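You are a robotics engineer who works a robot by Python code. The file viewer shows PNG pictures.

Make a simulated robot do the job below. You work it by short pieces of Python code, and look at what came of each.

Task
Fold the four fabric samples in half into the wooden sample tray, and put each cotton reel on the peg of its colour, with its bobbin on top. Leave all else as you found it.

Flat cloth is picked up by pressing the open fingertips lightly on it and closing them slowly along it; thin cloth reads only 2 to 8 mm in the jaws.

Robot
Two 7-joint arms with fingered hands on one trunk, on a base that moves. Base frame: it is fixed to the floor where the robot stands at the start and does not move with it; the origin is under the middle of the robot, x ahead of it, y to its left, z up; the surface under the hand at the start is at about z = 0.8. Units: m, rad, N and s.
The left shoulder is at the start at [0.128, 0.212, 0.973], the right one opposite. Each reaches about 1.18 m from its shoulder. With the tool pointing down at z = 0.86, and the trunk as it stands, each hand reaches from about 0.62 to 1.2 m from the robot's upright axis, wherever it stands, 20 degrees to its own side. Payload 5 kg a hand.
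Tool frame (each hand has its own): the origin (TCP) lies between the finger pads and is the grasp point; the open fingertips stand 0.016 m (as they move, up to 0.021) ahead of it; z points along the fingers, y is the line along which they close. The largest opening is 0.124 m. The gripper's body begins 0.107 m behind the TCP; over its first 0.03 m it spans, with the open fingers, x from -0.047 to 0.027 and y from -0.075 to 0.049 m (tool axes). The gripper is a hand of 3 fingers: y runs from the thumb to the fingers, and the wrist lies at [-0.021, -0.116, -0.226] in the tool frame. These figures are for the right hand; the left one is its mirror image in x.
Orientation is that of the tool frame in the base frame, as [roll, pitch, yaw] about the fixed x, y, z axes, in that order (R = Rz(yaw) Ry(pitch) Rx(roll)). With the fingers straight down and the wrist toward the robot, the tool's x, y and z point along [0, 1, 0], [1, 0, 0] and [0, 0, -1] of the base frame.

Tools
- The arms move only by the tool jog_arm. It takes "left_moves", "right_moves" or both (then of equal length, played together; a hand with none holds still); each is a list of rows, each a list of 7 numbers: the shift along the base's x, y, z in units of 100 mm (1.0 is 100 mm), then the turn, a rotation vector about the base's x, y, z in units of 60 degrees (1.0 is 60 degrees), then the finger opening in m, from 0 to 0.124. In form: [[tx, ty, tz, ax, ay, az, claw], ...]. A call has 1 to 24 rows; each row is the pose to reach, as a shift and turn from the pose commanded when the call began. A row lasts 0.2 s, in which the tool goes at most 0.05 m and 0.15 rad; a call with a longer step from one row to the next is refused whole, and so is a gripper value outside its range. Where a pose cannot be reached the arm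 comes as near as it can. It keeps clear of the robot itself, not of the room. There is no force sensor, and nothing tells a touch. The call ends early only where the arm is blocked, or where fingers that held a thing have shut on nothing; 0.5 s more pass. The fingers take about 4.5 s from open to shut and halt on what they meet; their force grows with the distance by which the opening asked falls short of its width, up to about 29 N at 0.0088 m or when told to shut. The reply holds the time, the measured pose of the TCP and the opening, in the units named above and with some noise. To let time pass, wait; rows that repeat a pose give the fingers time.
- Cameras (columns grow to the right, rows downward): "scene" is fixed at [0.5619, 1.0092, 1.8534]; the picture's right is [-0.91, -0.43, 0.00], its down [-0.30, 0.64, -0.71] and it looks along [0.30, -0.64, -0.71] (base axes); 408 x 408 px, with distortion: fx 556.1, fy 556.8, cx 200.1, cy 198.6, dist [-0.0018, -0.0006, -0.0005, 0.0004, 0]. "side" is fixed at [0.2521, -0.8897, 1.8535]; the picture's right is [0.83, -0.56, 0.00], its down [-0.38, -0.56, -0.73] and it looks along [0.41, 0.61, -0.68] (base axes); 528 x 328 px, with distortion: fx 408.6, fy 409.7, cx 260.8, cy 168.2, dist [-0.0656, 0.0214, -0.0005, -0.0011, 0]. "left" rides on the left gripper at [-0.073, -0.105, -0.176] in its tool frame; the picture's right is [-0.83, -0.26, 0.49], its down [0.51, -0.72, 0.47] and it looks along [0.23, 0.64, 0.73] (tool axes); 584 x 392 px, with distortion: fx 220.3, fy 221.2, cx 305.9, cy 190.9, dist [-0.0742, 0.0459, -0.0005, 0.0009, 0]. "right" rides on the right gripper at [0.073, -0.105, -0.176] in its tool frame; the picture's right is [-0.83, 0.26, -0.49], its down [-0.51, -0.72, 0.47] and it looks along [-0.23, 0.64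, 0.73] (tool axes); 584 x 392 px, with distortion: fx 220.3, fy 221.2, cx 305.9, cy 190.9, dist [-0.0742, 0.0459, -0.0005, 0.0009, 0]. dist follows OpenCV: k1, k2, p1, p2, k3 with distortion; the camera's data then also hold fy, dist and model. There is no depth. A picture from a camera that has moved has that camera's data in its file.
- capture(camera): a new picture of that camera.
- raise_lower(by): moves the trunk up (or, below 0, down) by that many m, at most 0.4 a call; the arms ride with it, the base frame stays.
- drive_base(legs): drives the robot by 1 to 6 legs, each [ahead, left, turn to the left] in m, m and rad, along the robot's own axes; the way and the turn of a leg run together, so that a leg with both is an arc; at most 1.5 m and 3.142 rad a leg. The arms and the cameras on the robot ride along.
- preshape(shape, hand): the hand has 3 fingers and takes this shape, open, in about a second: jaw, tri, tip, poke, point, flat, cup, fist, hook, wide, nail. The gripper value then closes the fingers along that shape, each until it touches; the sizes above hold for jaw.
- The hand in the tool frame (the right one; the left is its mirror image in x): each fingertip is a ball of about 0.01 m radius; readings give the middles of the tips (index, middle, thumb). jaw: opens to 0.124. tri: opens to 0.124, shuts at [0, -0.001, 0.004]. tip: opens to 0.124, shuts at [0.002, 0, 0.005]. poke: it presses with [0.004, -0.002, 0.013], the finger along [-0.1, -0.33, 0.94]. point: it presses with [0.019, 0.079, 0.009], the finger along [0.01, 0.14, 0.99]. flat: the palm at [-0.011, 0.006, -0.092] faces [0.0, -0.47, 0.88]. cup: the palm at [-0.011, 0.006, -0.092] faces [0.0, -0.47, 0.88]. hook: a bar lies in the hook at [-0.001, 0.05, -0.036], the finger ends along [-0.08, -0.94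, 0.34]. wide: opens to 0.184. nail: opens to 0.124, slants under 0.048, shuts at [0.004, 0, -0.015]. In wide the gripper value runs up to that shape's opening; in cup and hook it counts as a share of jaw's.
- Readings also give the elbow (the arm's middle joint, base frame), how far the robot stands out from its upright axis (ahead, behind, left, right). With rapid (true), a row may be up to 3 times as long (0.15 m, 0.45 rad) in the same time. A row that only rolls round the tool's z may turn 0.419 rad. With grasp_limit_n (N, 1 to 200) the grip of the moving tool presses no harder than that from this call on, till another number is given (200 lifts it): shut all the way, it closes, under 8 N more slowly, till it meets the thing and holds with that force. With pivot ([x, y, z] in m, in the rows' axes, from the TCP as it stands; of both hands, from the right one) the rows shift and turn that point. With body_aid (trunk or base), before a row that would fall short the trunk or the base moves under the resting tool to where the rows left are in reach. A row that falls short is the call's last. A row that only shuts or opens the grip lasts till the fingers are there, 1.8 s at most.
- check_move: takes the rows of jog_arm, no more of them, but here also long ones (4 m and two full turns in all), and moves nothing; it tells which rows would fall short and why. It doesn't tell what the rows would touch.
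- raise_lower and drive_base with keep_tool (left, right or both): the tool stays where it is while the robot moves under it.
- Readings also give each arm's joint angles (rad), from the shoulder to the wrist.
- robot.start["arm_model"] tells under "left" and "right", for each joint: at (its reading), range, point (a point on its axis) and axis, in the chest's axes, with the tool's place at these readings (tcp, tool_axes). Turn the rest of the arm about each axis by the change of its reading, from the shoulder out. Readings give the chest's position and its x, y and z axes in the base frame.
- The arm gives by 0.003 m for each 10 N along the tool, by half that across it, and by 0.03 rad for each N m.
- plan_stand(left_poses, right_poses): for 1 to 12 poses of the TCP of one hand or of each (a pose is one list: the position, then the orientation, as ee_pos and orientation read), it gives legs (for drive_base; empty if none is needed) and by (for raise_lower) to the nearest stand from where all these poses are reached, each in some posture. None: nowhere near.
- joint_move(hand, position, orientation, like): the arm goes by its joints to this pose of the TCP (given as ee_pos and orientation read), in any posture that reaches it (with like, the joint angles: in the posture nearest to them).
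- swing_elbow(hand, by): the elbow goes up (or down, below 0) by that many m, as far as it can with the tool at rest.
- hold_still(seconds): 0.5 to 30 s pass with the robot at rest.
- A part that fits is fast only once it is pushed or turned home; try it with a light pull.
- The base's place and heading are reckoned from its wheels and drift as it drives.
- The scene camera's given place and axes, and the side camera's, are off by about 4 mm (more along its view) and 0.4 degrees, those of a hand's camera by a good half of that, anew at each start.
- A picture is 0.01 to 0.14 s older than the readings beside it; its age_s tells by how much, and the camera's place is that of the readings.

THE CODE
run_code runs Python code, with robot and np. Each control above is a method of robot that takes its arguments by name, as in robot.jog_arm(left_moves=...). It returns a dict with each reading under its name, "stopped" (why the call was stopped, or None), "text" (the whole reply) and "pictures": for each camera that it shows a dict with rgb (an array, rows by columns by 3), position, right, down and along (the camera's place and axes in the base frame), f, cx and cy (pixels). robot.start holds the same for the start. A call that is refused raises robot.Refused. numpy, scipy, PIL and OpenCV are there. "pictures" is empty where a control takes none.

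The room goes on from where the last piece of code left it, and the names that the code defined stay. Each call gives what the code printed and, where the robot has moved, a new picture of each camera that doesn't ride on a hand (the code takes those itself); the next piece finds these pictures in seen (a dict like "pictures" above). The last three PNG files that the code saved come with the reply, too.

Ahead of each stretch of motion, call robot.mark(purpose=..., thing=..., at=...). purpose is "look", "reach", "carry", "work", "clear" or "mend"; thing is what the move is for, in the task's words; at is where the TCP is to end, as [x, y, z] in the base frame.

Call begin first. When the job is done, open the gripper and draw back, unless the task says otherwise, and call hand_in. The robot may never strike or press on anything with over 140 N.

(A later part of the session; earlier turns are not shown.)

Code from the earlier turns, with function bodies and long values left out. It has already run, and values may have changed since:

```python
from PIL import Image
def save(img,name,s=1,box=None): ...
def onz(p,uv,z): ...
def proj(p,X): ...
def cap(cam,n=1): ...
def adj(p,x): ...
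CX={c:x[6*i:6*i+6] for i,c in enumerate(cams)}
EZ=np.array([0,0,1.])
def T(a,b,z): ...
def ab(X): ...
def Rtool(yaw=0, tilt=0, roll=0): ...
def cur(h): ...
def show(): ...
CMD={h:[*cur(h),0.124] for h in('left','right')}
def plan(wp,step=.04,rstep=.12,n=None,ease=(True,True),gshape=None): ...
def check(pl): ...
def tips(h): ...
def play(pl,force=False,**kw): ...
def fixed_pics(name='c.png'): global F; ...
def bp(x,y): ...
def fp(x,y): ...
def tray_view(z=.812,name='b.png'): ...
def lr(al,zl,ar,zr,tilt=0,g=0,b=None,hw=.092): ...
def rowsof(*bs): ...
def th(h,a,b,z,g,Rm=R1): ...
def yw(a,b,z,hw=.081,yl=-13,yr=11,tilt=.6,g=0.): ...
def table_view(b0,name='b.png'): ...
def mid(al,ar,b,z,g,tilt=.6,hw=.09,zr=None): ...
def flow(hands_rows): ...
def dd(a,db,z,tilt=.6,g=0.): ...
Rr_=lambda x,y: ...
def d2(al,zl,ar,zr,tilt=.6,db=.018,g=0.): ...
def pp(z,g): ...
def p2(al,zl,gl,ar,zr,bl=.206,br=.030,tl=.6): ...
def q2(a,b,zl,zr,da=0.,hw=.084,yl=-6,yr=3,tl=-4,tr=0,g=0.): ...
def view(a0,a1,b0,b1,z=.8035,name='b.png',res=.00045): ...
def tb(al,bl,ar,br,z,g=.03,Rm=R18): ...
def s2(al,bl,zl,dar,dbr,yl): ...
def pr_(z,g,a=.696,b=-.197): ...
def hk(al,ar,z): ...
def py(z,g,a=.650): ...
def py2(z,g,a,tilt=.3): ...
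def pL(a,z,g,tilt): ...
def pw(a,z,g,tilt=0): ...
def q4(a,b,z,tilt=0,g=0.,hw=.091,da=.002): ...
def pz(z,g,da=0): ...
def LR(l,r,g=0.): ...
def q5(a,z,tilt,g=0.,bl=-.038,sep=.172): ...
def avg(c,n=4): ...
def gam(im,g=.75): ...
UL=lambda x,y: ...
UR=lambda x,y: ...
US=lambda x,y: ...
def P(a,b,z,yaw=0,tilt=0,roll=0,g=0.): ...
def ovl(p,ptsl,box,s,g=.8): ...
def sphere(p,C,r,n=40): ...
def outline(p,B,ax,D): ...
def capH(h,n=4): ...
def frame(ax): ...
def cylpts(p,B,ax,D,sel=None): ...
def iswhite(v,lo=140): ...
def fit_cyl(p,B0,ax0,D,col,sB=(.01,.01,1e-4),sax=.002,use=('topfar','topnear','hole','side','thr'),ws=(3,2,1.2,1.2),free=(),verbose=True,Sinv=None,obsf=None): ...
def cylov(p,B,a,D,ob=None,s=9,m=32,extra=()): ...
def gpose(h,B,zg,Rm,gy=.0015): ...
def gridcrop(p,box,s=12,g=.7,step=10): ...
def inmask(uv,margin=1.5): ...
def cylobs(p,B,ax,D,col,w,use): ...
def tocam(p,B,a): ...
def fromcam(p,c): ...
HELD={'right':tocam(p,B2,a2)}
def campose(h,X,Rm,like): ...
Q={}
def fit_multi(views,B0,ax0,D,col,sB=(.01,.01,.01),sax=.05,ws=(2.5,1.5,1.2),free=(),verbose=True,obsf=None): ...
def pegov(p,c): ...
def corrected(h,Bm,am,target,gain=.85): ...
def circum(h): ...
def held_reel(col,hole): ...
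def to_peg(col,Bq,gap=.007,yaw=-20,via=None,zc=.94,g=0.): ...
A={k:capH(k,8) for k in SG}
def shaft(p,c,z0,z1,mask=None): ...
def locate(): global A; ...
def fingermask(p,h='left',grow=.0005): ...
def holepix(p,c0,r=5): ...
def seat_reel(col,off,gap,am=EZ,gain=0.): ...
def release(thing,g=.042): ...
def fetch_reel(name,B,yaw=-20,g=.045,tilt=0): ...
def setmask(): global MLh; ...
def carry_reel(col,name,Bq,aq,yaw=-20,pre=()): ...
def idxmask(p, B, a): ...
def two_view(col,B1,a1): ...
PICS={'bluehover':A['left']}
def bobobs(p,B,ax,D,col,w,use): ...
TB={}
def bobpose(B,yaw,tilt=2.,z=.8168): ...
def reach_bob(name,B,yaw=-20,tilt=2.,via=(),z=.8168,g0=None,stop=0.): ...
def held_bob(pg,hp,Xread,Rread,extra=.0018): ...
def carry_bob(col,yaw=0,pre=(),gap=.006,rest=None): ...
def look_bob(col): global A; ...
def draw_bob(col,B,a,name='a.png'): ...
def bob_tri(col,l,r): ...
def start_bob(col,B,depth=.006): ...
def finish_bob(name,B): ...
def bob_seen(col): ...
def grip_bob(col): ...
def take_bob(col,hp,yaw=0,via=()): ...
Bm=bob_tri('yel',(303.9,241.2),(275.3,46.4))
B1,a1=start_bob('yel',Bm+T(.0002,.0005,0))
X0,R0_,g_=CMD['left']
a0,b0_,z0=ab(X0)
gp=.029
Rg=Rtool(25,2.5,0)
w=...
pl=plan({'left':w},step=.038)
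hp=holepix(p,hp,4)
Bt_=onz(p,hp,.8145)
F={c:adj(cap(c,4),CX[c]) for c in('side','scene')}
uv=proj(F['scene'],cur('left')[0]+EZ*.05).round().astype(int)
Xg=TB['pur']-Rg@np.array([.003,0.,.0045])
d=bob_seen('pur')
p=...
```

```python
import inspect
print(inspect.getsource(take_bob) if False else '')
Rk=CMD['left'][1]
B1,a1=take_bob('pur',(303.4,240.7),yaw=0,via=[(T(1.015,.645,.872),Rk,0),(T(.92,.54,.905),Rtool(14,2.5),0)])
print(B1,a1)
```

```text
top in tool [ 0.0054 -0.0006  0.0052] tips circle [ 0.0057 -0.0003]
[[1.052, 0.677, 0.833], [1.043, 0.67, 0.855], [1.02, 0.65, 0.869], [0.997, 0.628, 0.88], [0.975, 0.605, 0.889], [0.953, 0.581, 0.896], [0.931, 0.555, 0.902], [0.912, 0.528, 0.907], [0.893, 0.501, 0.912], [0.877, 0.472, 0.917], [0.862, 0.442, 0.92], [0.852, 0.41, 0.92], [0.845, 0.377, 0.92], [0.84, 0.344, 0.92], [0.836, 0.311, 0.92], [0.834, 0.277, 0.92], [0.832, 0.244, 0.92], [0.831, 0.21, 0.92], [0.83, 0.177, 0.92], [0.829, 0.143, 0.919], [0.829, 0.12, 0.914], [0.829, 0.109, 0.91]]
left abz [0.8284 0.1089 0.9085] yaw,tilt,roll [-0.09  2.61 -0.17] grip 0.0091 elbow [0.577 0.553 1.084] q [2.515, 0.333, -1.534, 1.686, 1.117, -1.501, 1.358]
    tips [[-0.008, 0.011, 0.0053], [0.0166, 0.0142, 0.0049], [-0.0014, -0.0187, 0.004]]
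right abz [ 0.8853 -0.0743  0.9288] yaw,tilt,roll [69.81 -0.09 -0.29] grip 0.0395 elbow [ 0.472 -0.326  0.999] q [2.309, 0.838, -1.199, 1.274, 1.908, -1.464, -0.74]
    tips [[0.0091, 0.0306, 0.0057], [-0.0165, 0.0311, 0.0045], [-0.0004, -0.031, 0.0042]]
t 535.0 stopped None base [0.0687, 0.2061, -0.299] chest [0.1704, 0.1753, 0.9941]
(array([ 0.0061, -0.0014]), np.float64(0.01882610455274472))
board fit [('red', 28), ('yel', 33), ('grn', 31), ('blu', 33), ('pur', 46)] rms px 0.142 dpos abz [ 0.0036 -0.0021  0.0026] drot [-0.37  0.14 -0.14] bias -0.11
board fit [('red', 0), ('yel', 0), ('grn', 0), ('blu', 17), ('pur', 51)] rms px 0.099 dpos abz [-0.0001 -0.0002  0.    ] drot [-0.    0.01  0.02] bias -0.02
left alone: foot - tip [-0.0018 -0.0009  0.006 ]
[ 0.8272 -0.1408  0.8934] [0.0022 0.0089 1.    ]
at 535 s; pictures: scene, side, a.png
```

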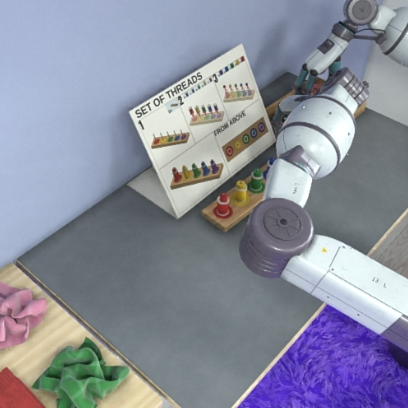

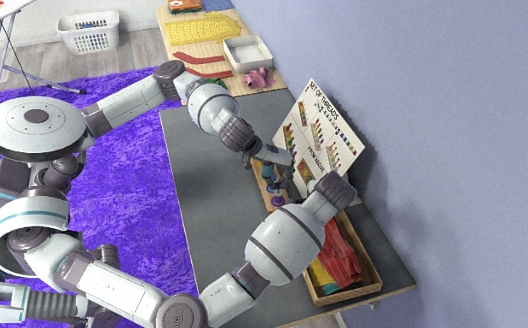

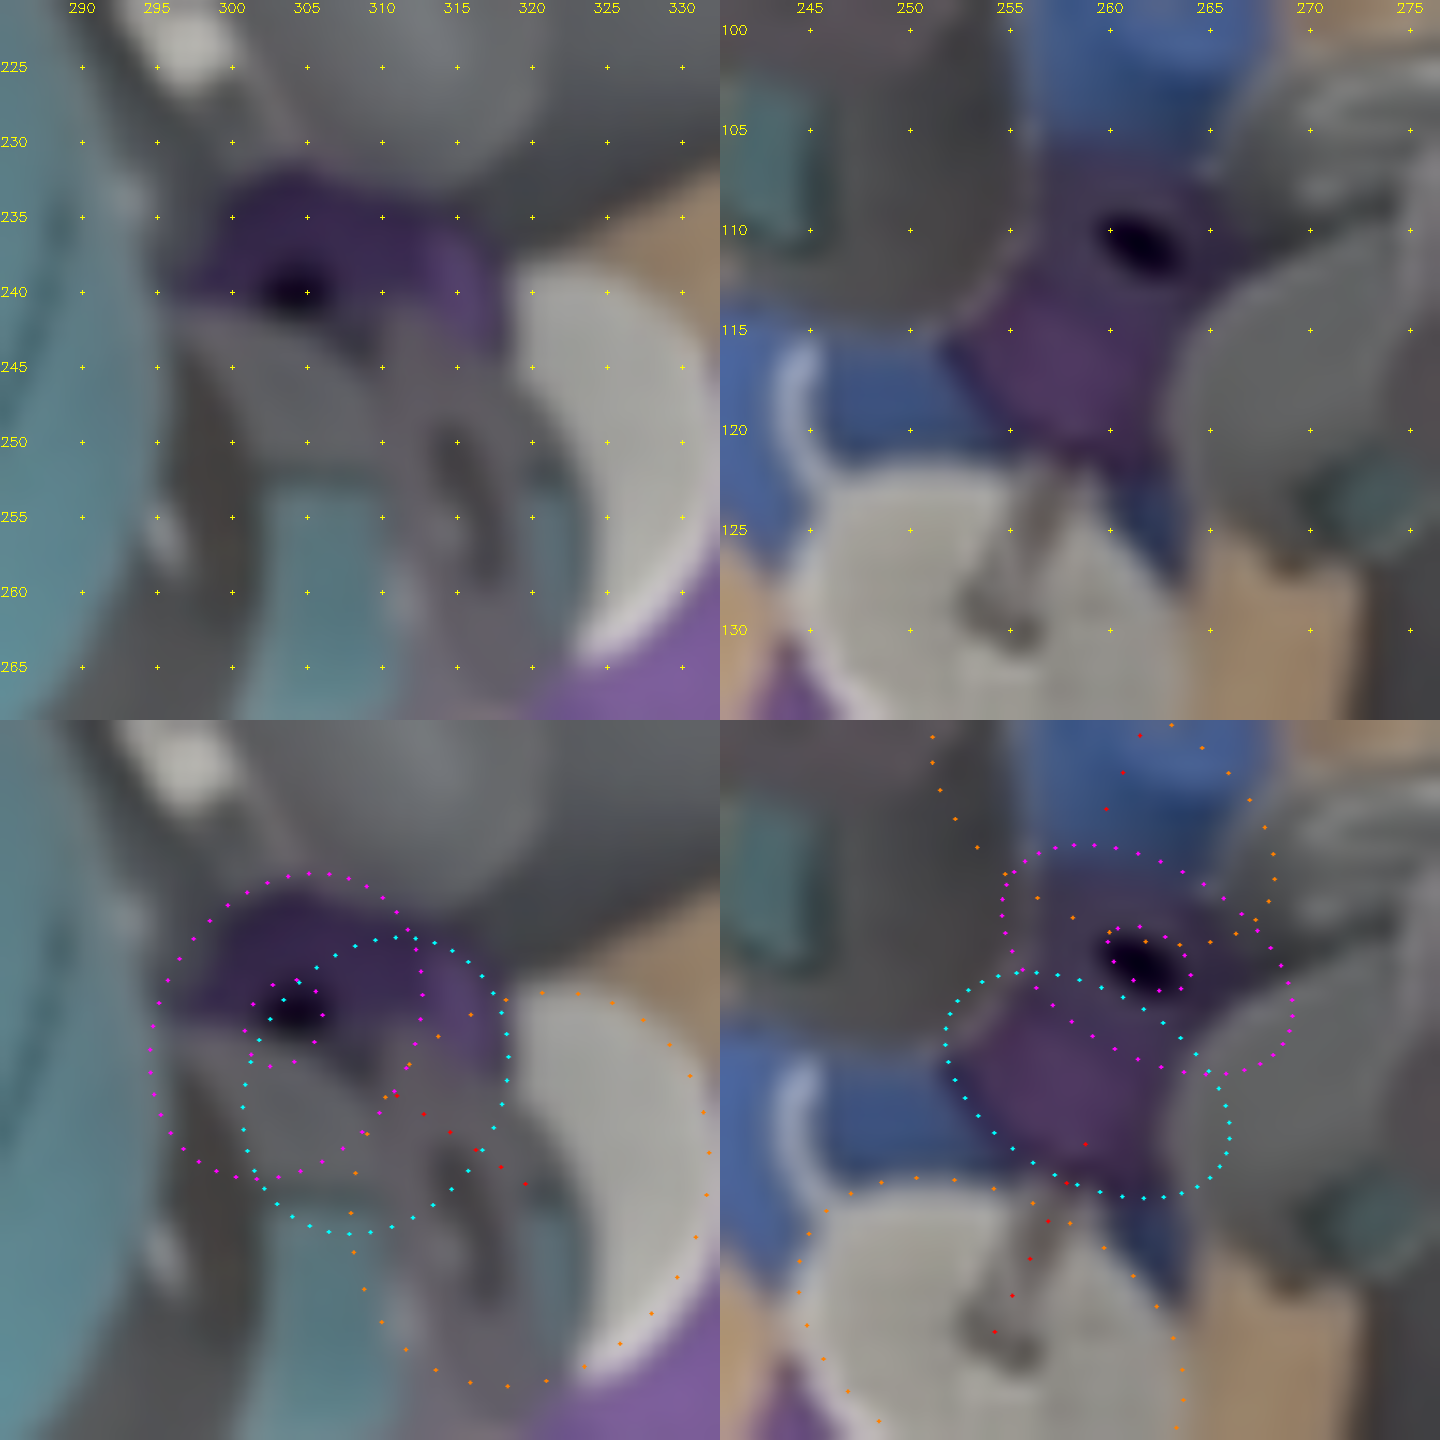

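```python
Bm=bob_tri('pur',(304.3,240.1),(261.55,110.7))
print(Bm, ab(Bm))
import cv2
from PIL import Image
p0=PICS['pur_grip']; p1=cap('left',3)
def _rgb(p): return p['rgb'] if isinstance(p,dict) else p
def crop(p,x0,y0,x1,y1,s):
    im=np.asarray(_rgb(p)).astype(np.float32)[y0:y1,x0:x1]
    im=cv2.resize(im,None,fx=s,fy=s,interpolation=cv2.INTER_CUBIC)
    return np.clip(255*(np.clip(im,0,255)/255)**0.7,0,255).astype(np.uint8)
Image.fromarray(np.hstack([crop(p0,285,222,333,270,15),crop(p1,285,222,333,270,15)])).save('a.png')
```

```text
foot - tip [-0.0023 -0.0023  0.0067] [array([0.2, 0.1]), array([ 0.1, -0.1])]
[ 0.8262 -0.1419  0.8941] [0.8313 0.1087 0.8941]
at 535 s; pictures: a.png
```

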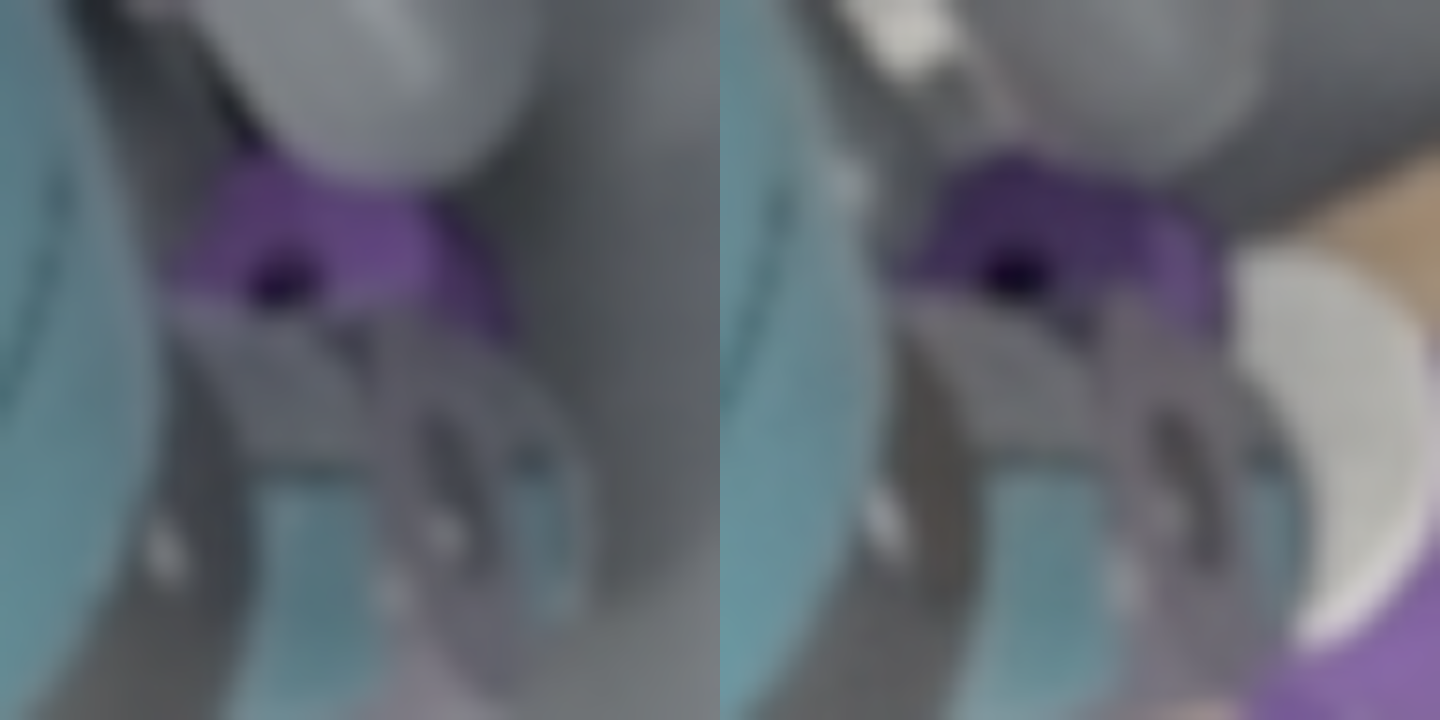

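```python
HELD['left']=tocam(Q['left'],Bm,EZ)
B1,a1=start_bob('pur',Bm)
print(B1,a1)
```

```text
left abz [0.831  0.111  0.8955] yaw,tilt,roll [-0.09  2.61 -0.17] grip 0.0091 elbow [0.577 0.556 1.079] q [2.505, 0.339, -1.552, 1.689, 1.105, -1.482, 1.365]
    tips [[-0.008, 0.011, 0.0053], [0.0166, 0.0142, 0.0049], [-0.0014, -0.0187, 0.004]]
right abz [ 0.8851 -0.0746  0.9289] yaw,tilt,roll [69.81 -0.09 -0.29] grip 0.0395 elbow [ 0.473 -0.326  1.   ] q [2.309, 0.838, -1.201, 1.274, 1.908, -1.464, -0.74]
    tips [[0.0091, 0.0306, 0.0057], [-0.0165, 0.0311, 0.0045], [-0.0004, -0.031, 0.0042]]
t 536.5 stopped None base [0.0687, 0.2061, -0.299] chest [0.1701, 0.1753, 0.9945]
(array([ 0.0061, -0.0014]), np.float64(0.01882610455274472))
board fit [('red', 27), ('yel', 31), ('grn', 34), ('blu', 31), ('pur', 45)] rms px 0.148 dpos abz [ 0.0034 -0.002   0.0029] drot [-0.42  0.12 -0.15] bias -0.07
board fit [('red', 0), ('yel', 0), ('grn', 0), ('blu', 6), ('pur', 51)] rms px 0.112 dpos abz [-0.0001  0.0001 -0.0001] drot [-0.01  0.01  0.02] bias 0.0
left alone: foot - tip [ 0.0003 -0.0002 -0.006 ]
[ 0.8293 -0.1407  0.8814] [-0.0009  0.0011  1.    ]
at 537 s; pictures: scene, side, a.png
```

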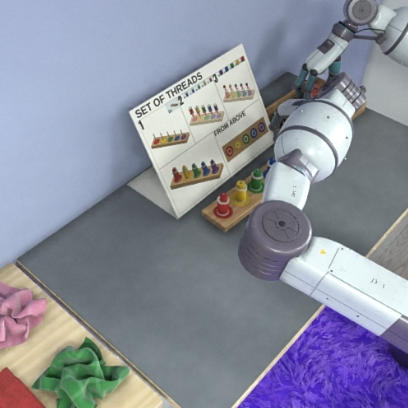

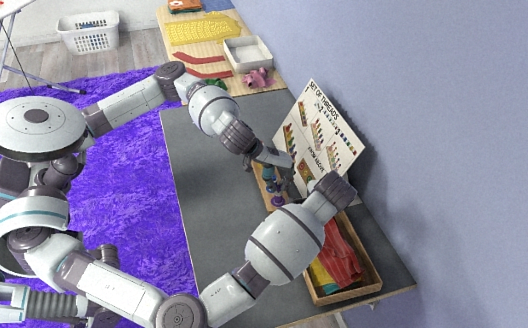

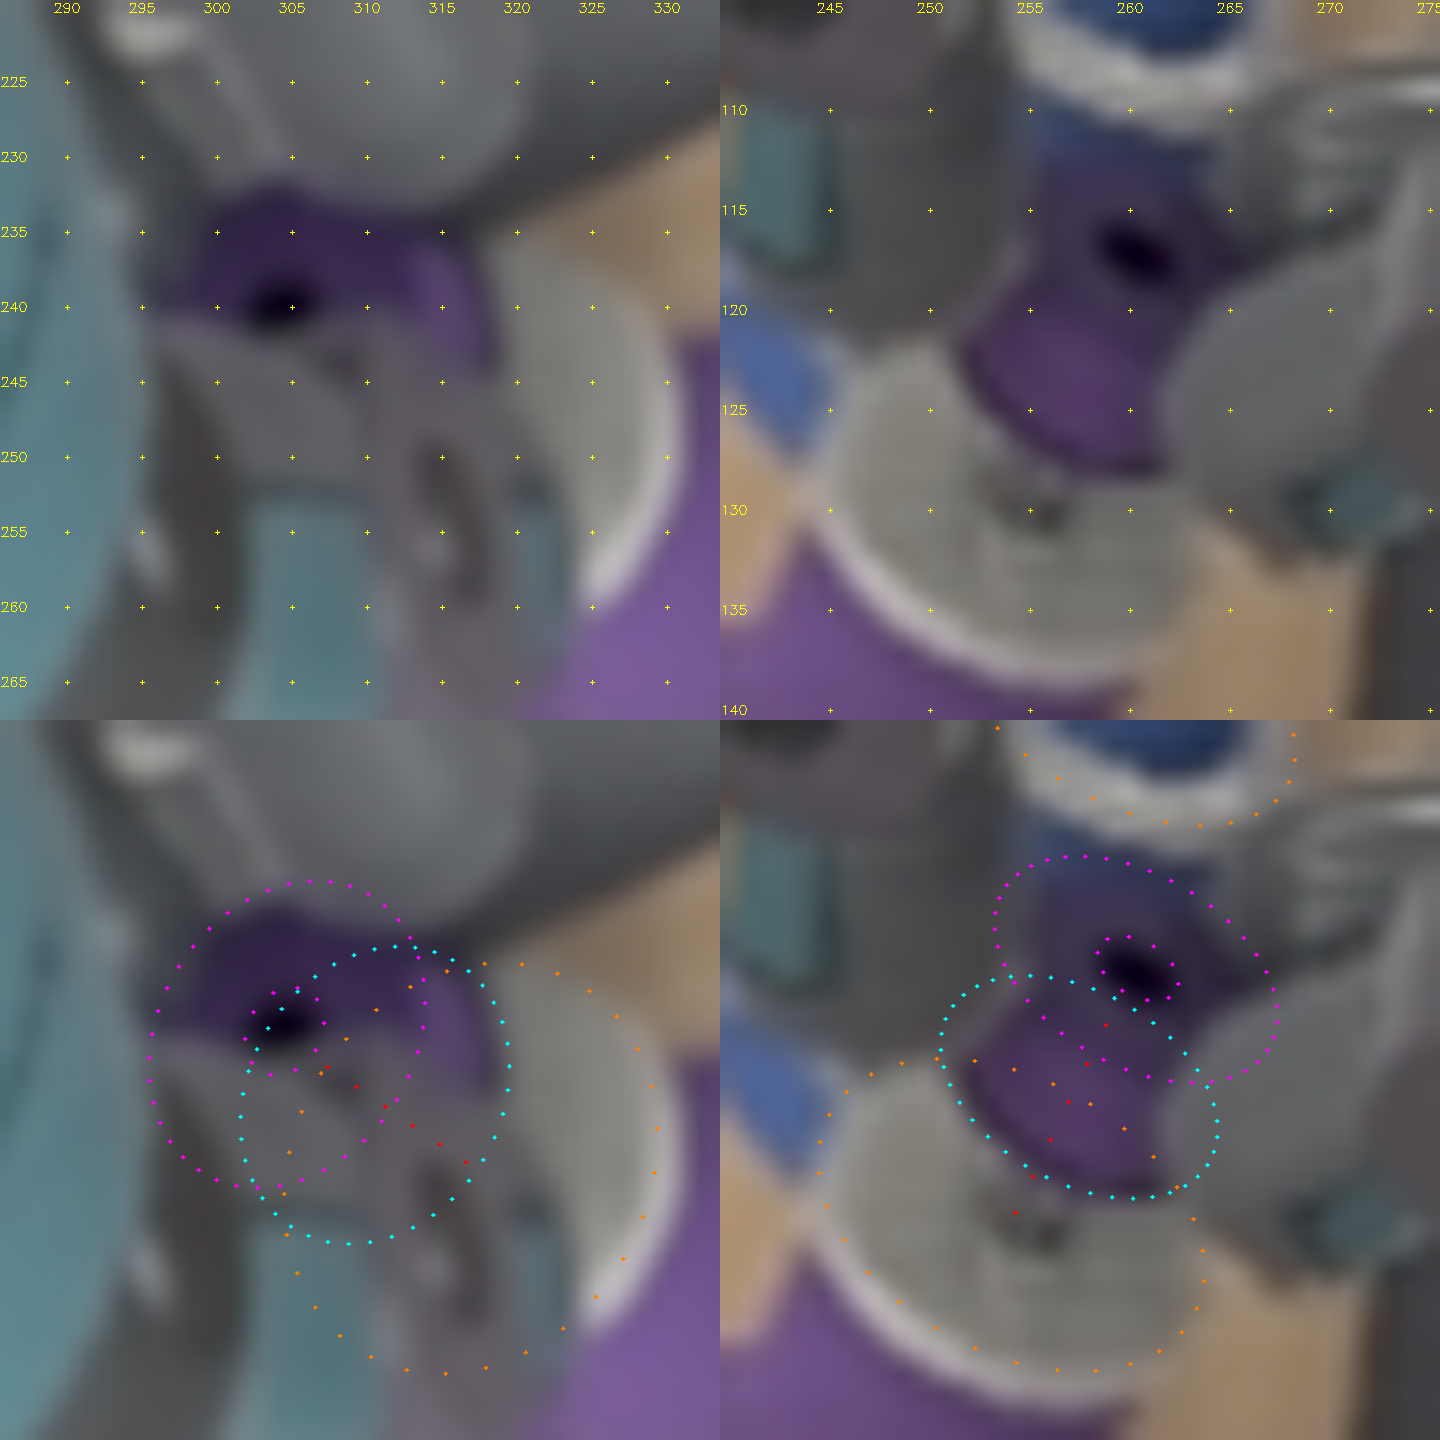

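```python
finish_bob('purple bobbin',B1)
```

```text
open 0.0304
at 539 s; pictures: scene, side
```

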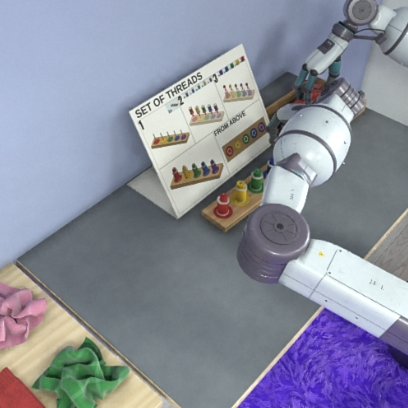

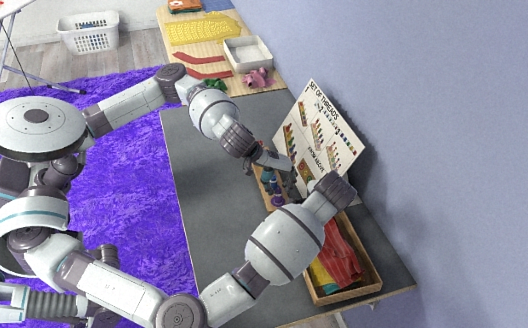

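```python
pl=cap('left',3); pr=cap('right',3)
im1=cv2.resize(np.asarray(_rgb(pl)).astype(np.uint8),None,fx=2,fy=2,interpolation=cv2.INTER_CUBIC)
im2=cv2.resize(np.asarray(_rgb(pr)).astype(np.uint8),None,fx=2,fy=2,interpolation=cv2.INTER_CUBIC)
Image.fromarray(np.vstack([im1,im2])).save('a.png')
Image.fromarray(np.hstack([crop(pl,280,215,340,275,12),crop(pr,228,95,288,155,12)])).save('b.png')
for h in ('left','right'): print(h, ab(CMD[h][0]), CMD[h][2])
```

```text
left [0.8315 0.1116 0.884 ] 0.033
right [ 0.885 -0.075  0.93 ] 0.042
at 539 s; pictures: a.png, b.png
```

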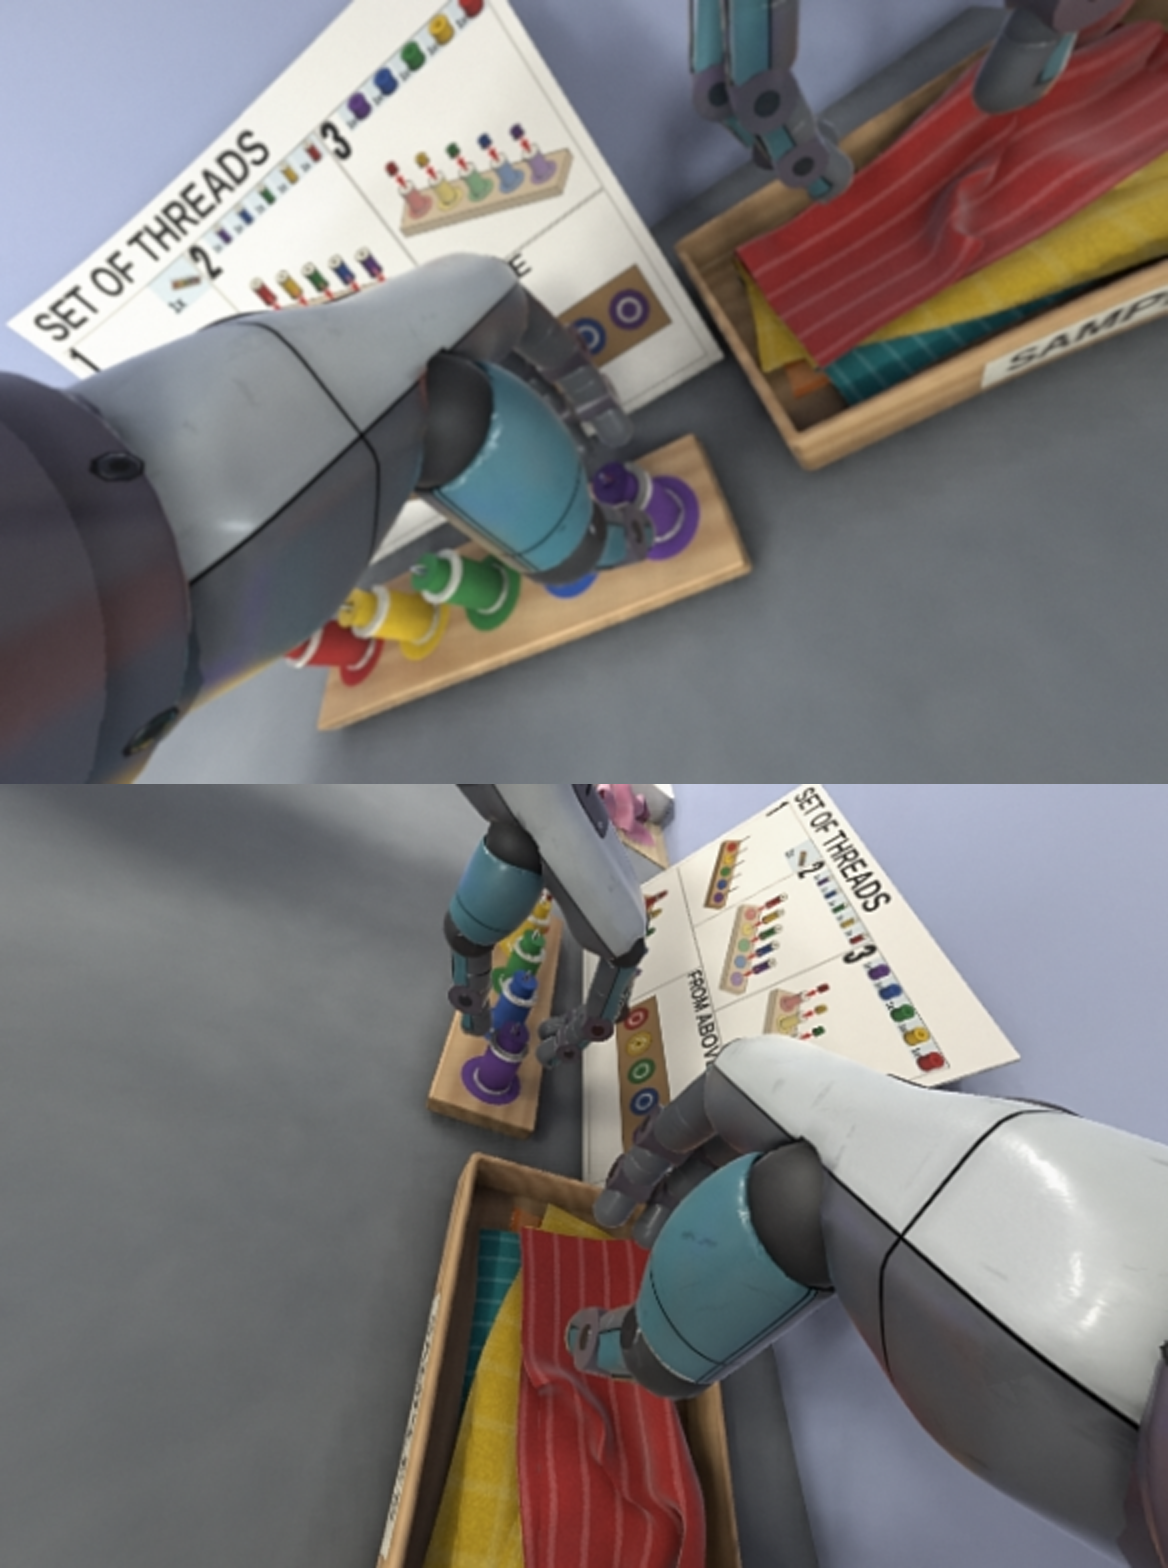

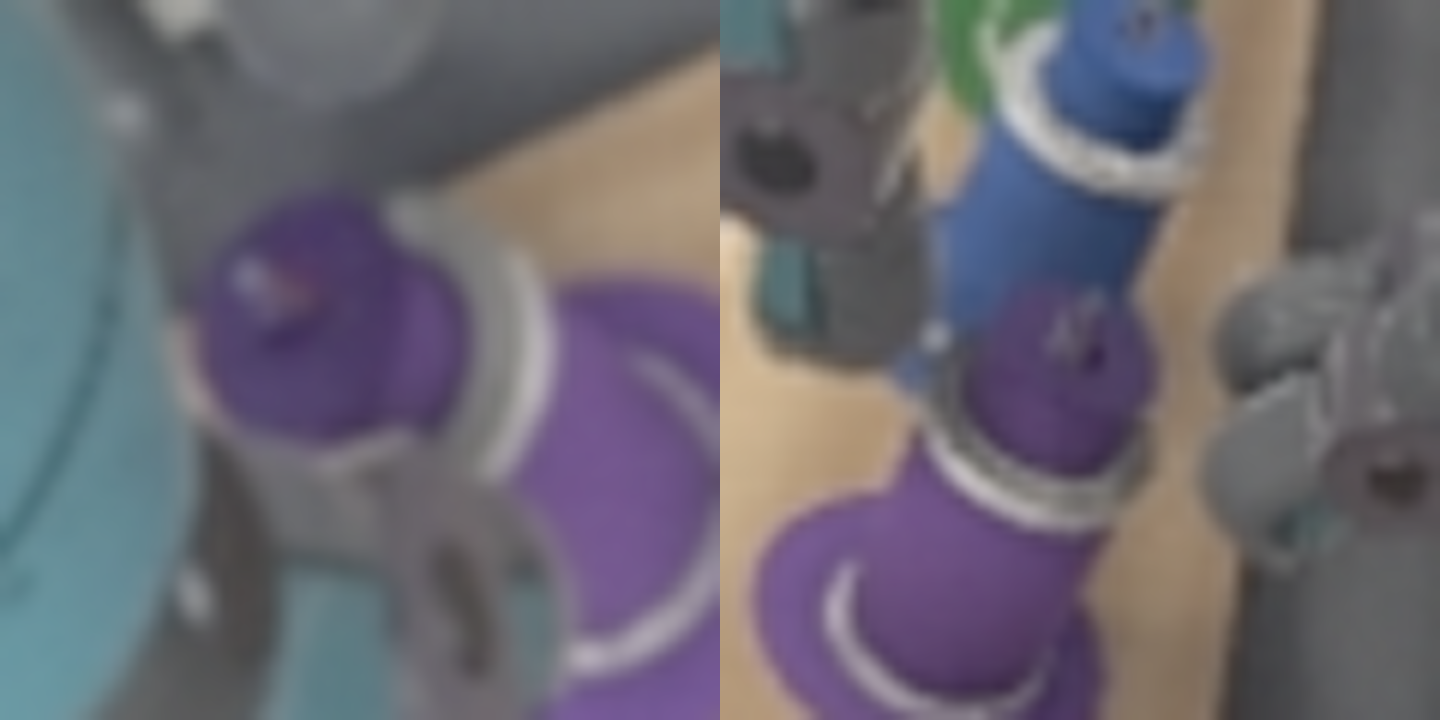

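```python
RL=CMD['left'][1]; RR=CMD['right'][1]
wp={'left':[(T(.8315,.1116,.912),RL,.033),(T(.822,.118,.94),RL,.036),(T(.76,.17,.965),Rtool(0,6),.05),(T(.69,.23,.975),Rtool(0,12),.065)],
    'right':[(T(.88,-.08,.945),RR,.042),(T(.865,-.095,.962),Rtool(62,1),.045),(T(.80,-.14,.975),Rtool(40,5),.055),(T(.72,-.19,.975),Rtool(18,10),.065)]}
pl_=plan(wp,step=.03)
for h in pl_:
    try: print(h,[np.round(ab(w[0]),3).tolist() for w in pl_[h]])
    except Exception as e: print(e, type(pl_[h]))
print(check(pl_))
```

```text
left [[0.832, 0.112, 0.897], [0.831, 0.112, 0.919], [0.823, 0.117, 0.938], [0.81, 0.127, 0.949], [0.792, 0.143, 0.957], [0.771, 0.16, 0.962], [0.752, 0.177, 0.967], [0.732, 0.194, 0.971], [0.712, 0.211, 0.973], [0.697, 0.224, 0.975], [0.69, 0.23, 0.975]]
right [[0.883, -0.077, 0.937], [0.878, -0.083, 0.949], [0.867, -0.093, 0.961], [0.851, -0.106, 0.967], [0.832, -0.119, 0.972], [0.812, -0.132, 0.975], [0.791, -0.146, 0.975], [0.769, -0.16, 0.975], [0.745, -0.175, 0.975], [0.729, -0.185, 0.975], [0.72, -0.19, 0.975]]
every row is in reach
at 539 s; pictures: scene, side
```

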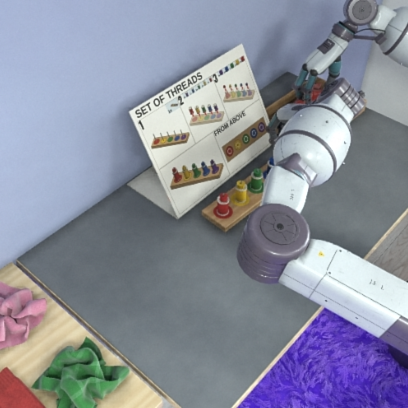

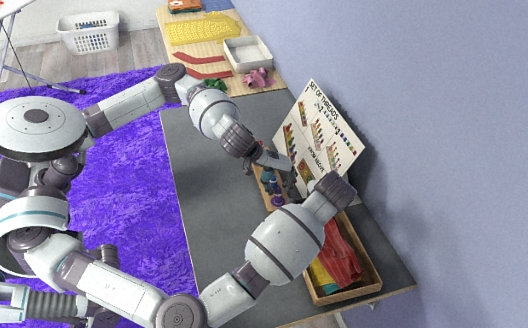

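```python
robot.mark(purpose='clear',thing='purple bobbin',at=[float(v) for v in T(.69,.23,.975)])
play(pl_)
pl=cap('left',3); pr=cap('right',3)
im1=cv2.resize(np.asarray(_rgb(pl)).astype(np.uint8),None,fx=2.4,fy=2.4,interpolation=cv2.INTER_CUBIC)
im2=cv2.resize(np.asarray(_rgb(pr)).astype(np.uint8),None,fx=2.4,fy=2.4,interpolation=cv2.INTER_CUBIC)
Image.fromarray(im1).save('a.png'); Image.fromarray(im2).save('b.png')
```

```text
at 542 s; pictures: scene, side, a.png, b.png
```

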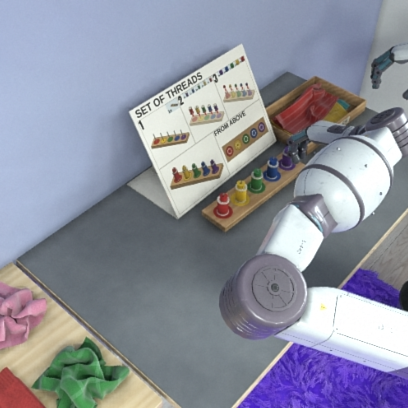

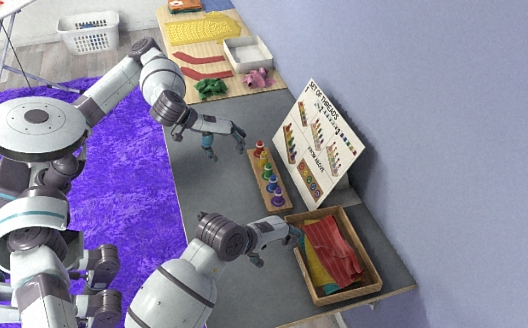

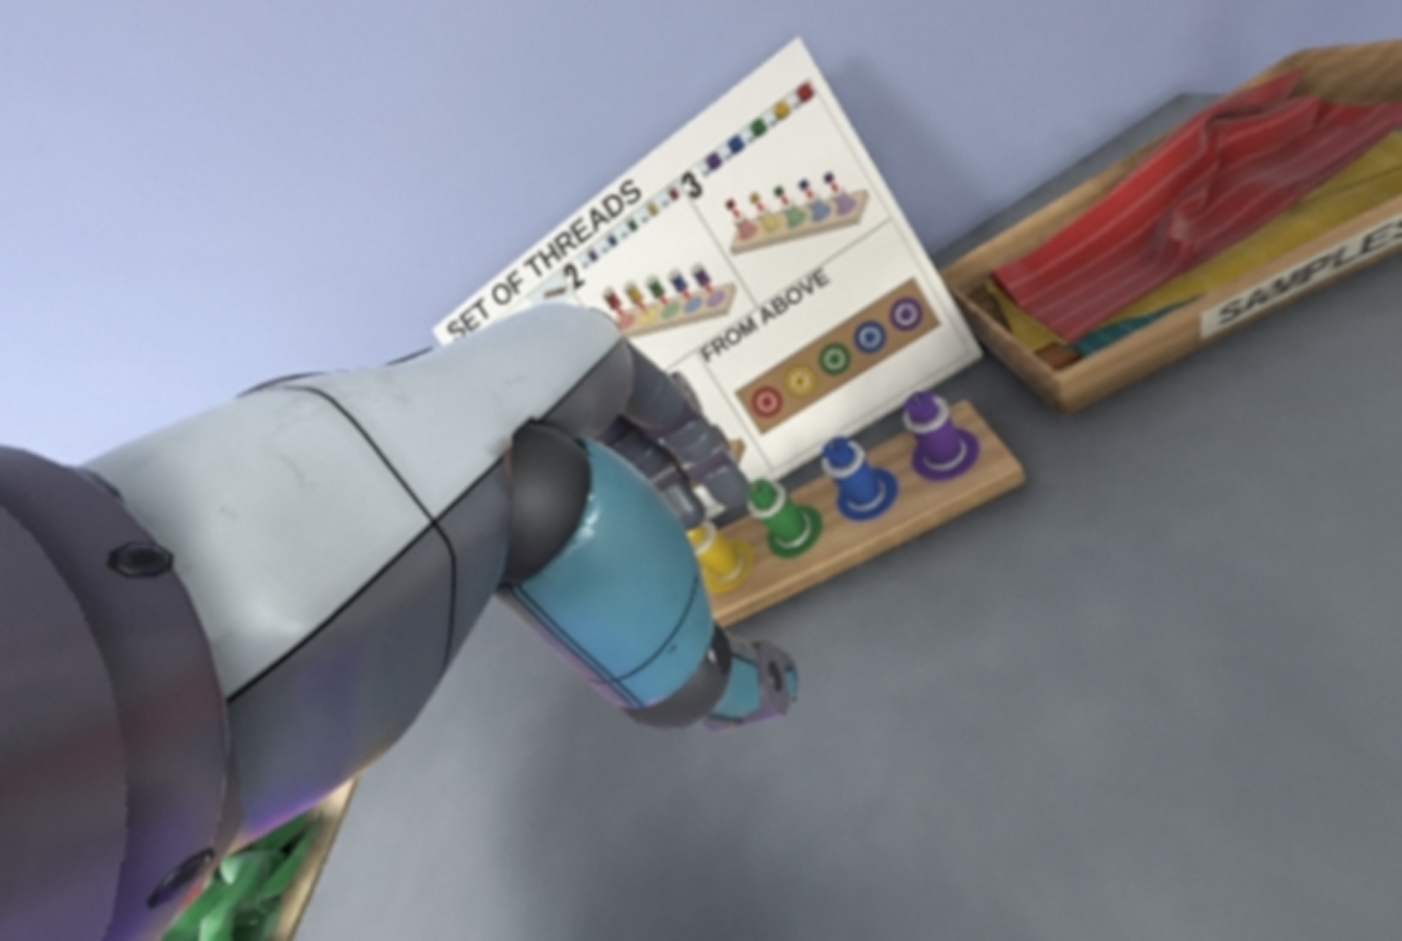

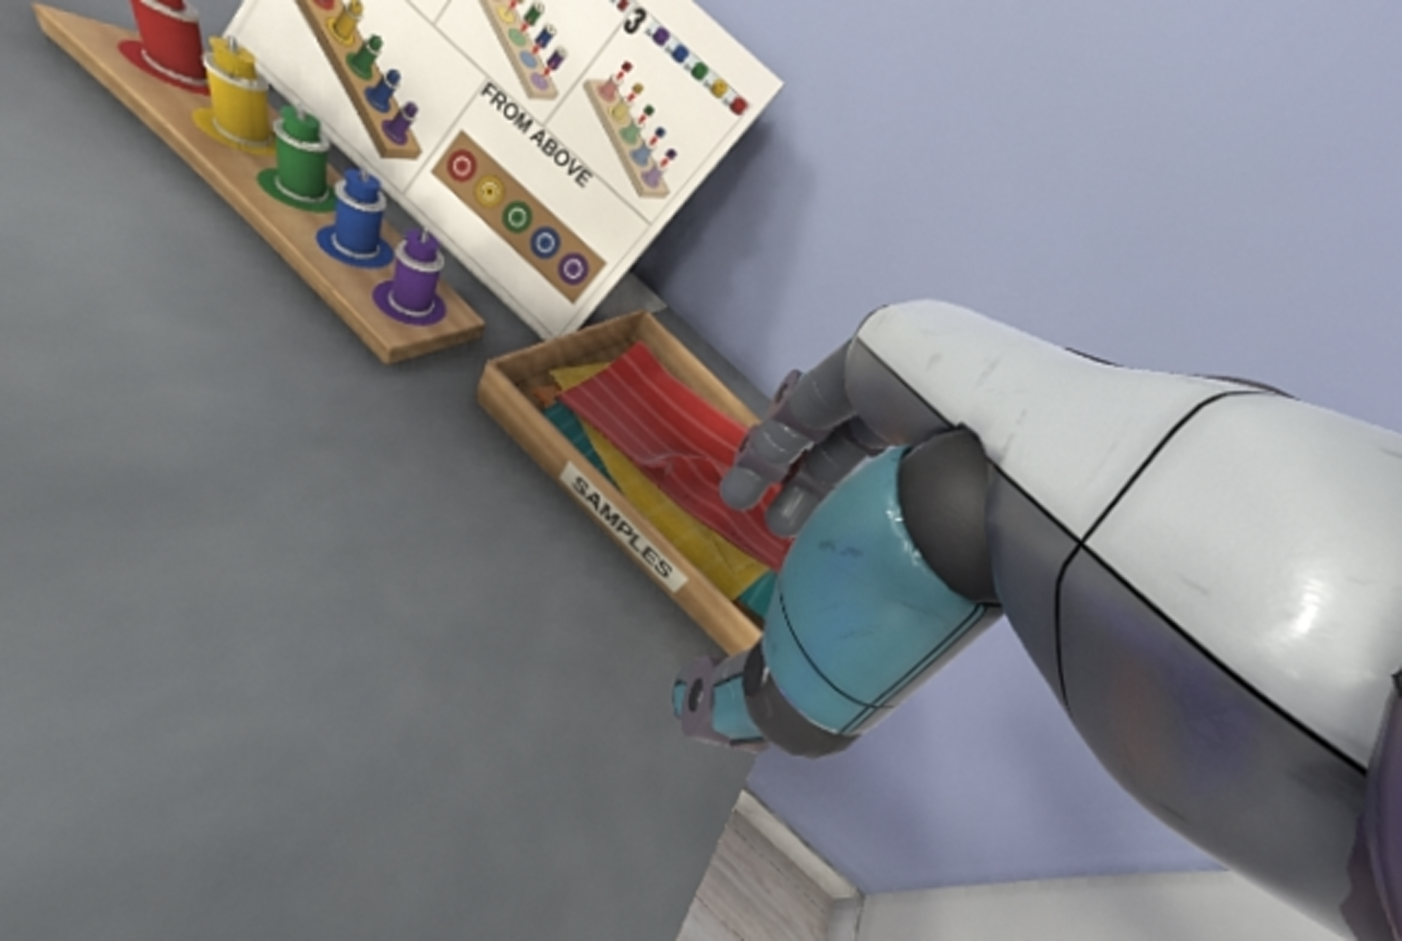

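```python
s0=robot.start['pictures']
def up(im,s): return cv2.resize(np.asarray(im).astype(np.uint8),None,fx=s,fy=s,interpolation=cv2.INTER_CUBIC)
sc=_rgb(cap('scene',4)); sd=_rgb(cap('side',4))
Image.fromarray(np.hstack([up(s0['scene']['rgb'],2),up(sc,2)])).save('a.png')
Image.fromarray(np.vstack([up(s0['side']['rgb'],2.4),up(sd,2.4)])).save('b.png')
c1=up(np.asarray(sd)[130:320,235:425],4); c2=up(np.asarray(sc)[60:250,190:380],4)
Image.fromarray(np.hstack([c1,c2])).save('c.png')
```

```text
at 542 s; pictures: a.png, b.png, c.png
```

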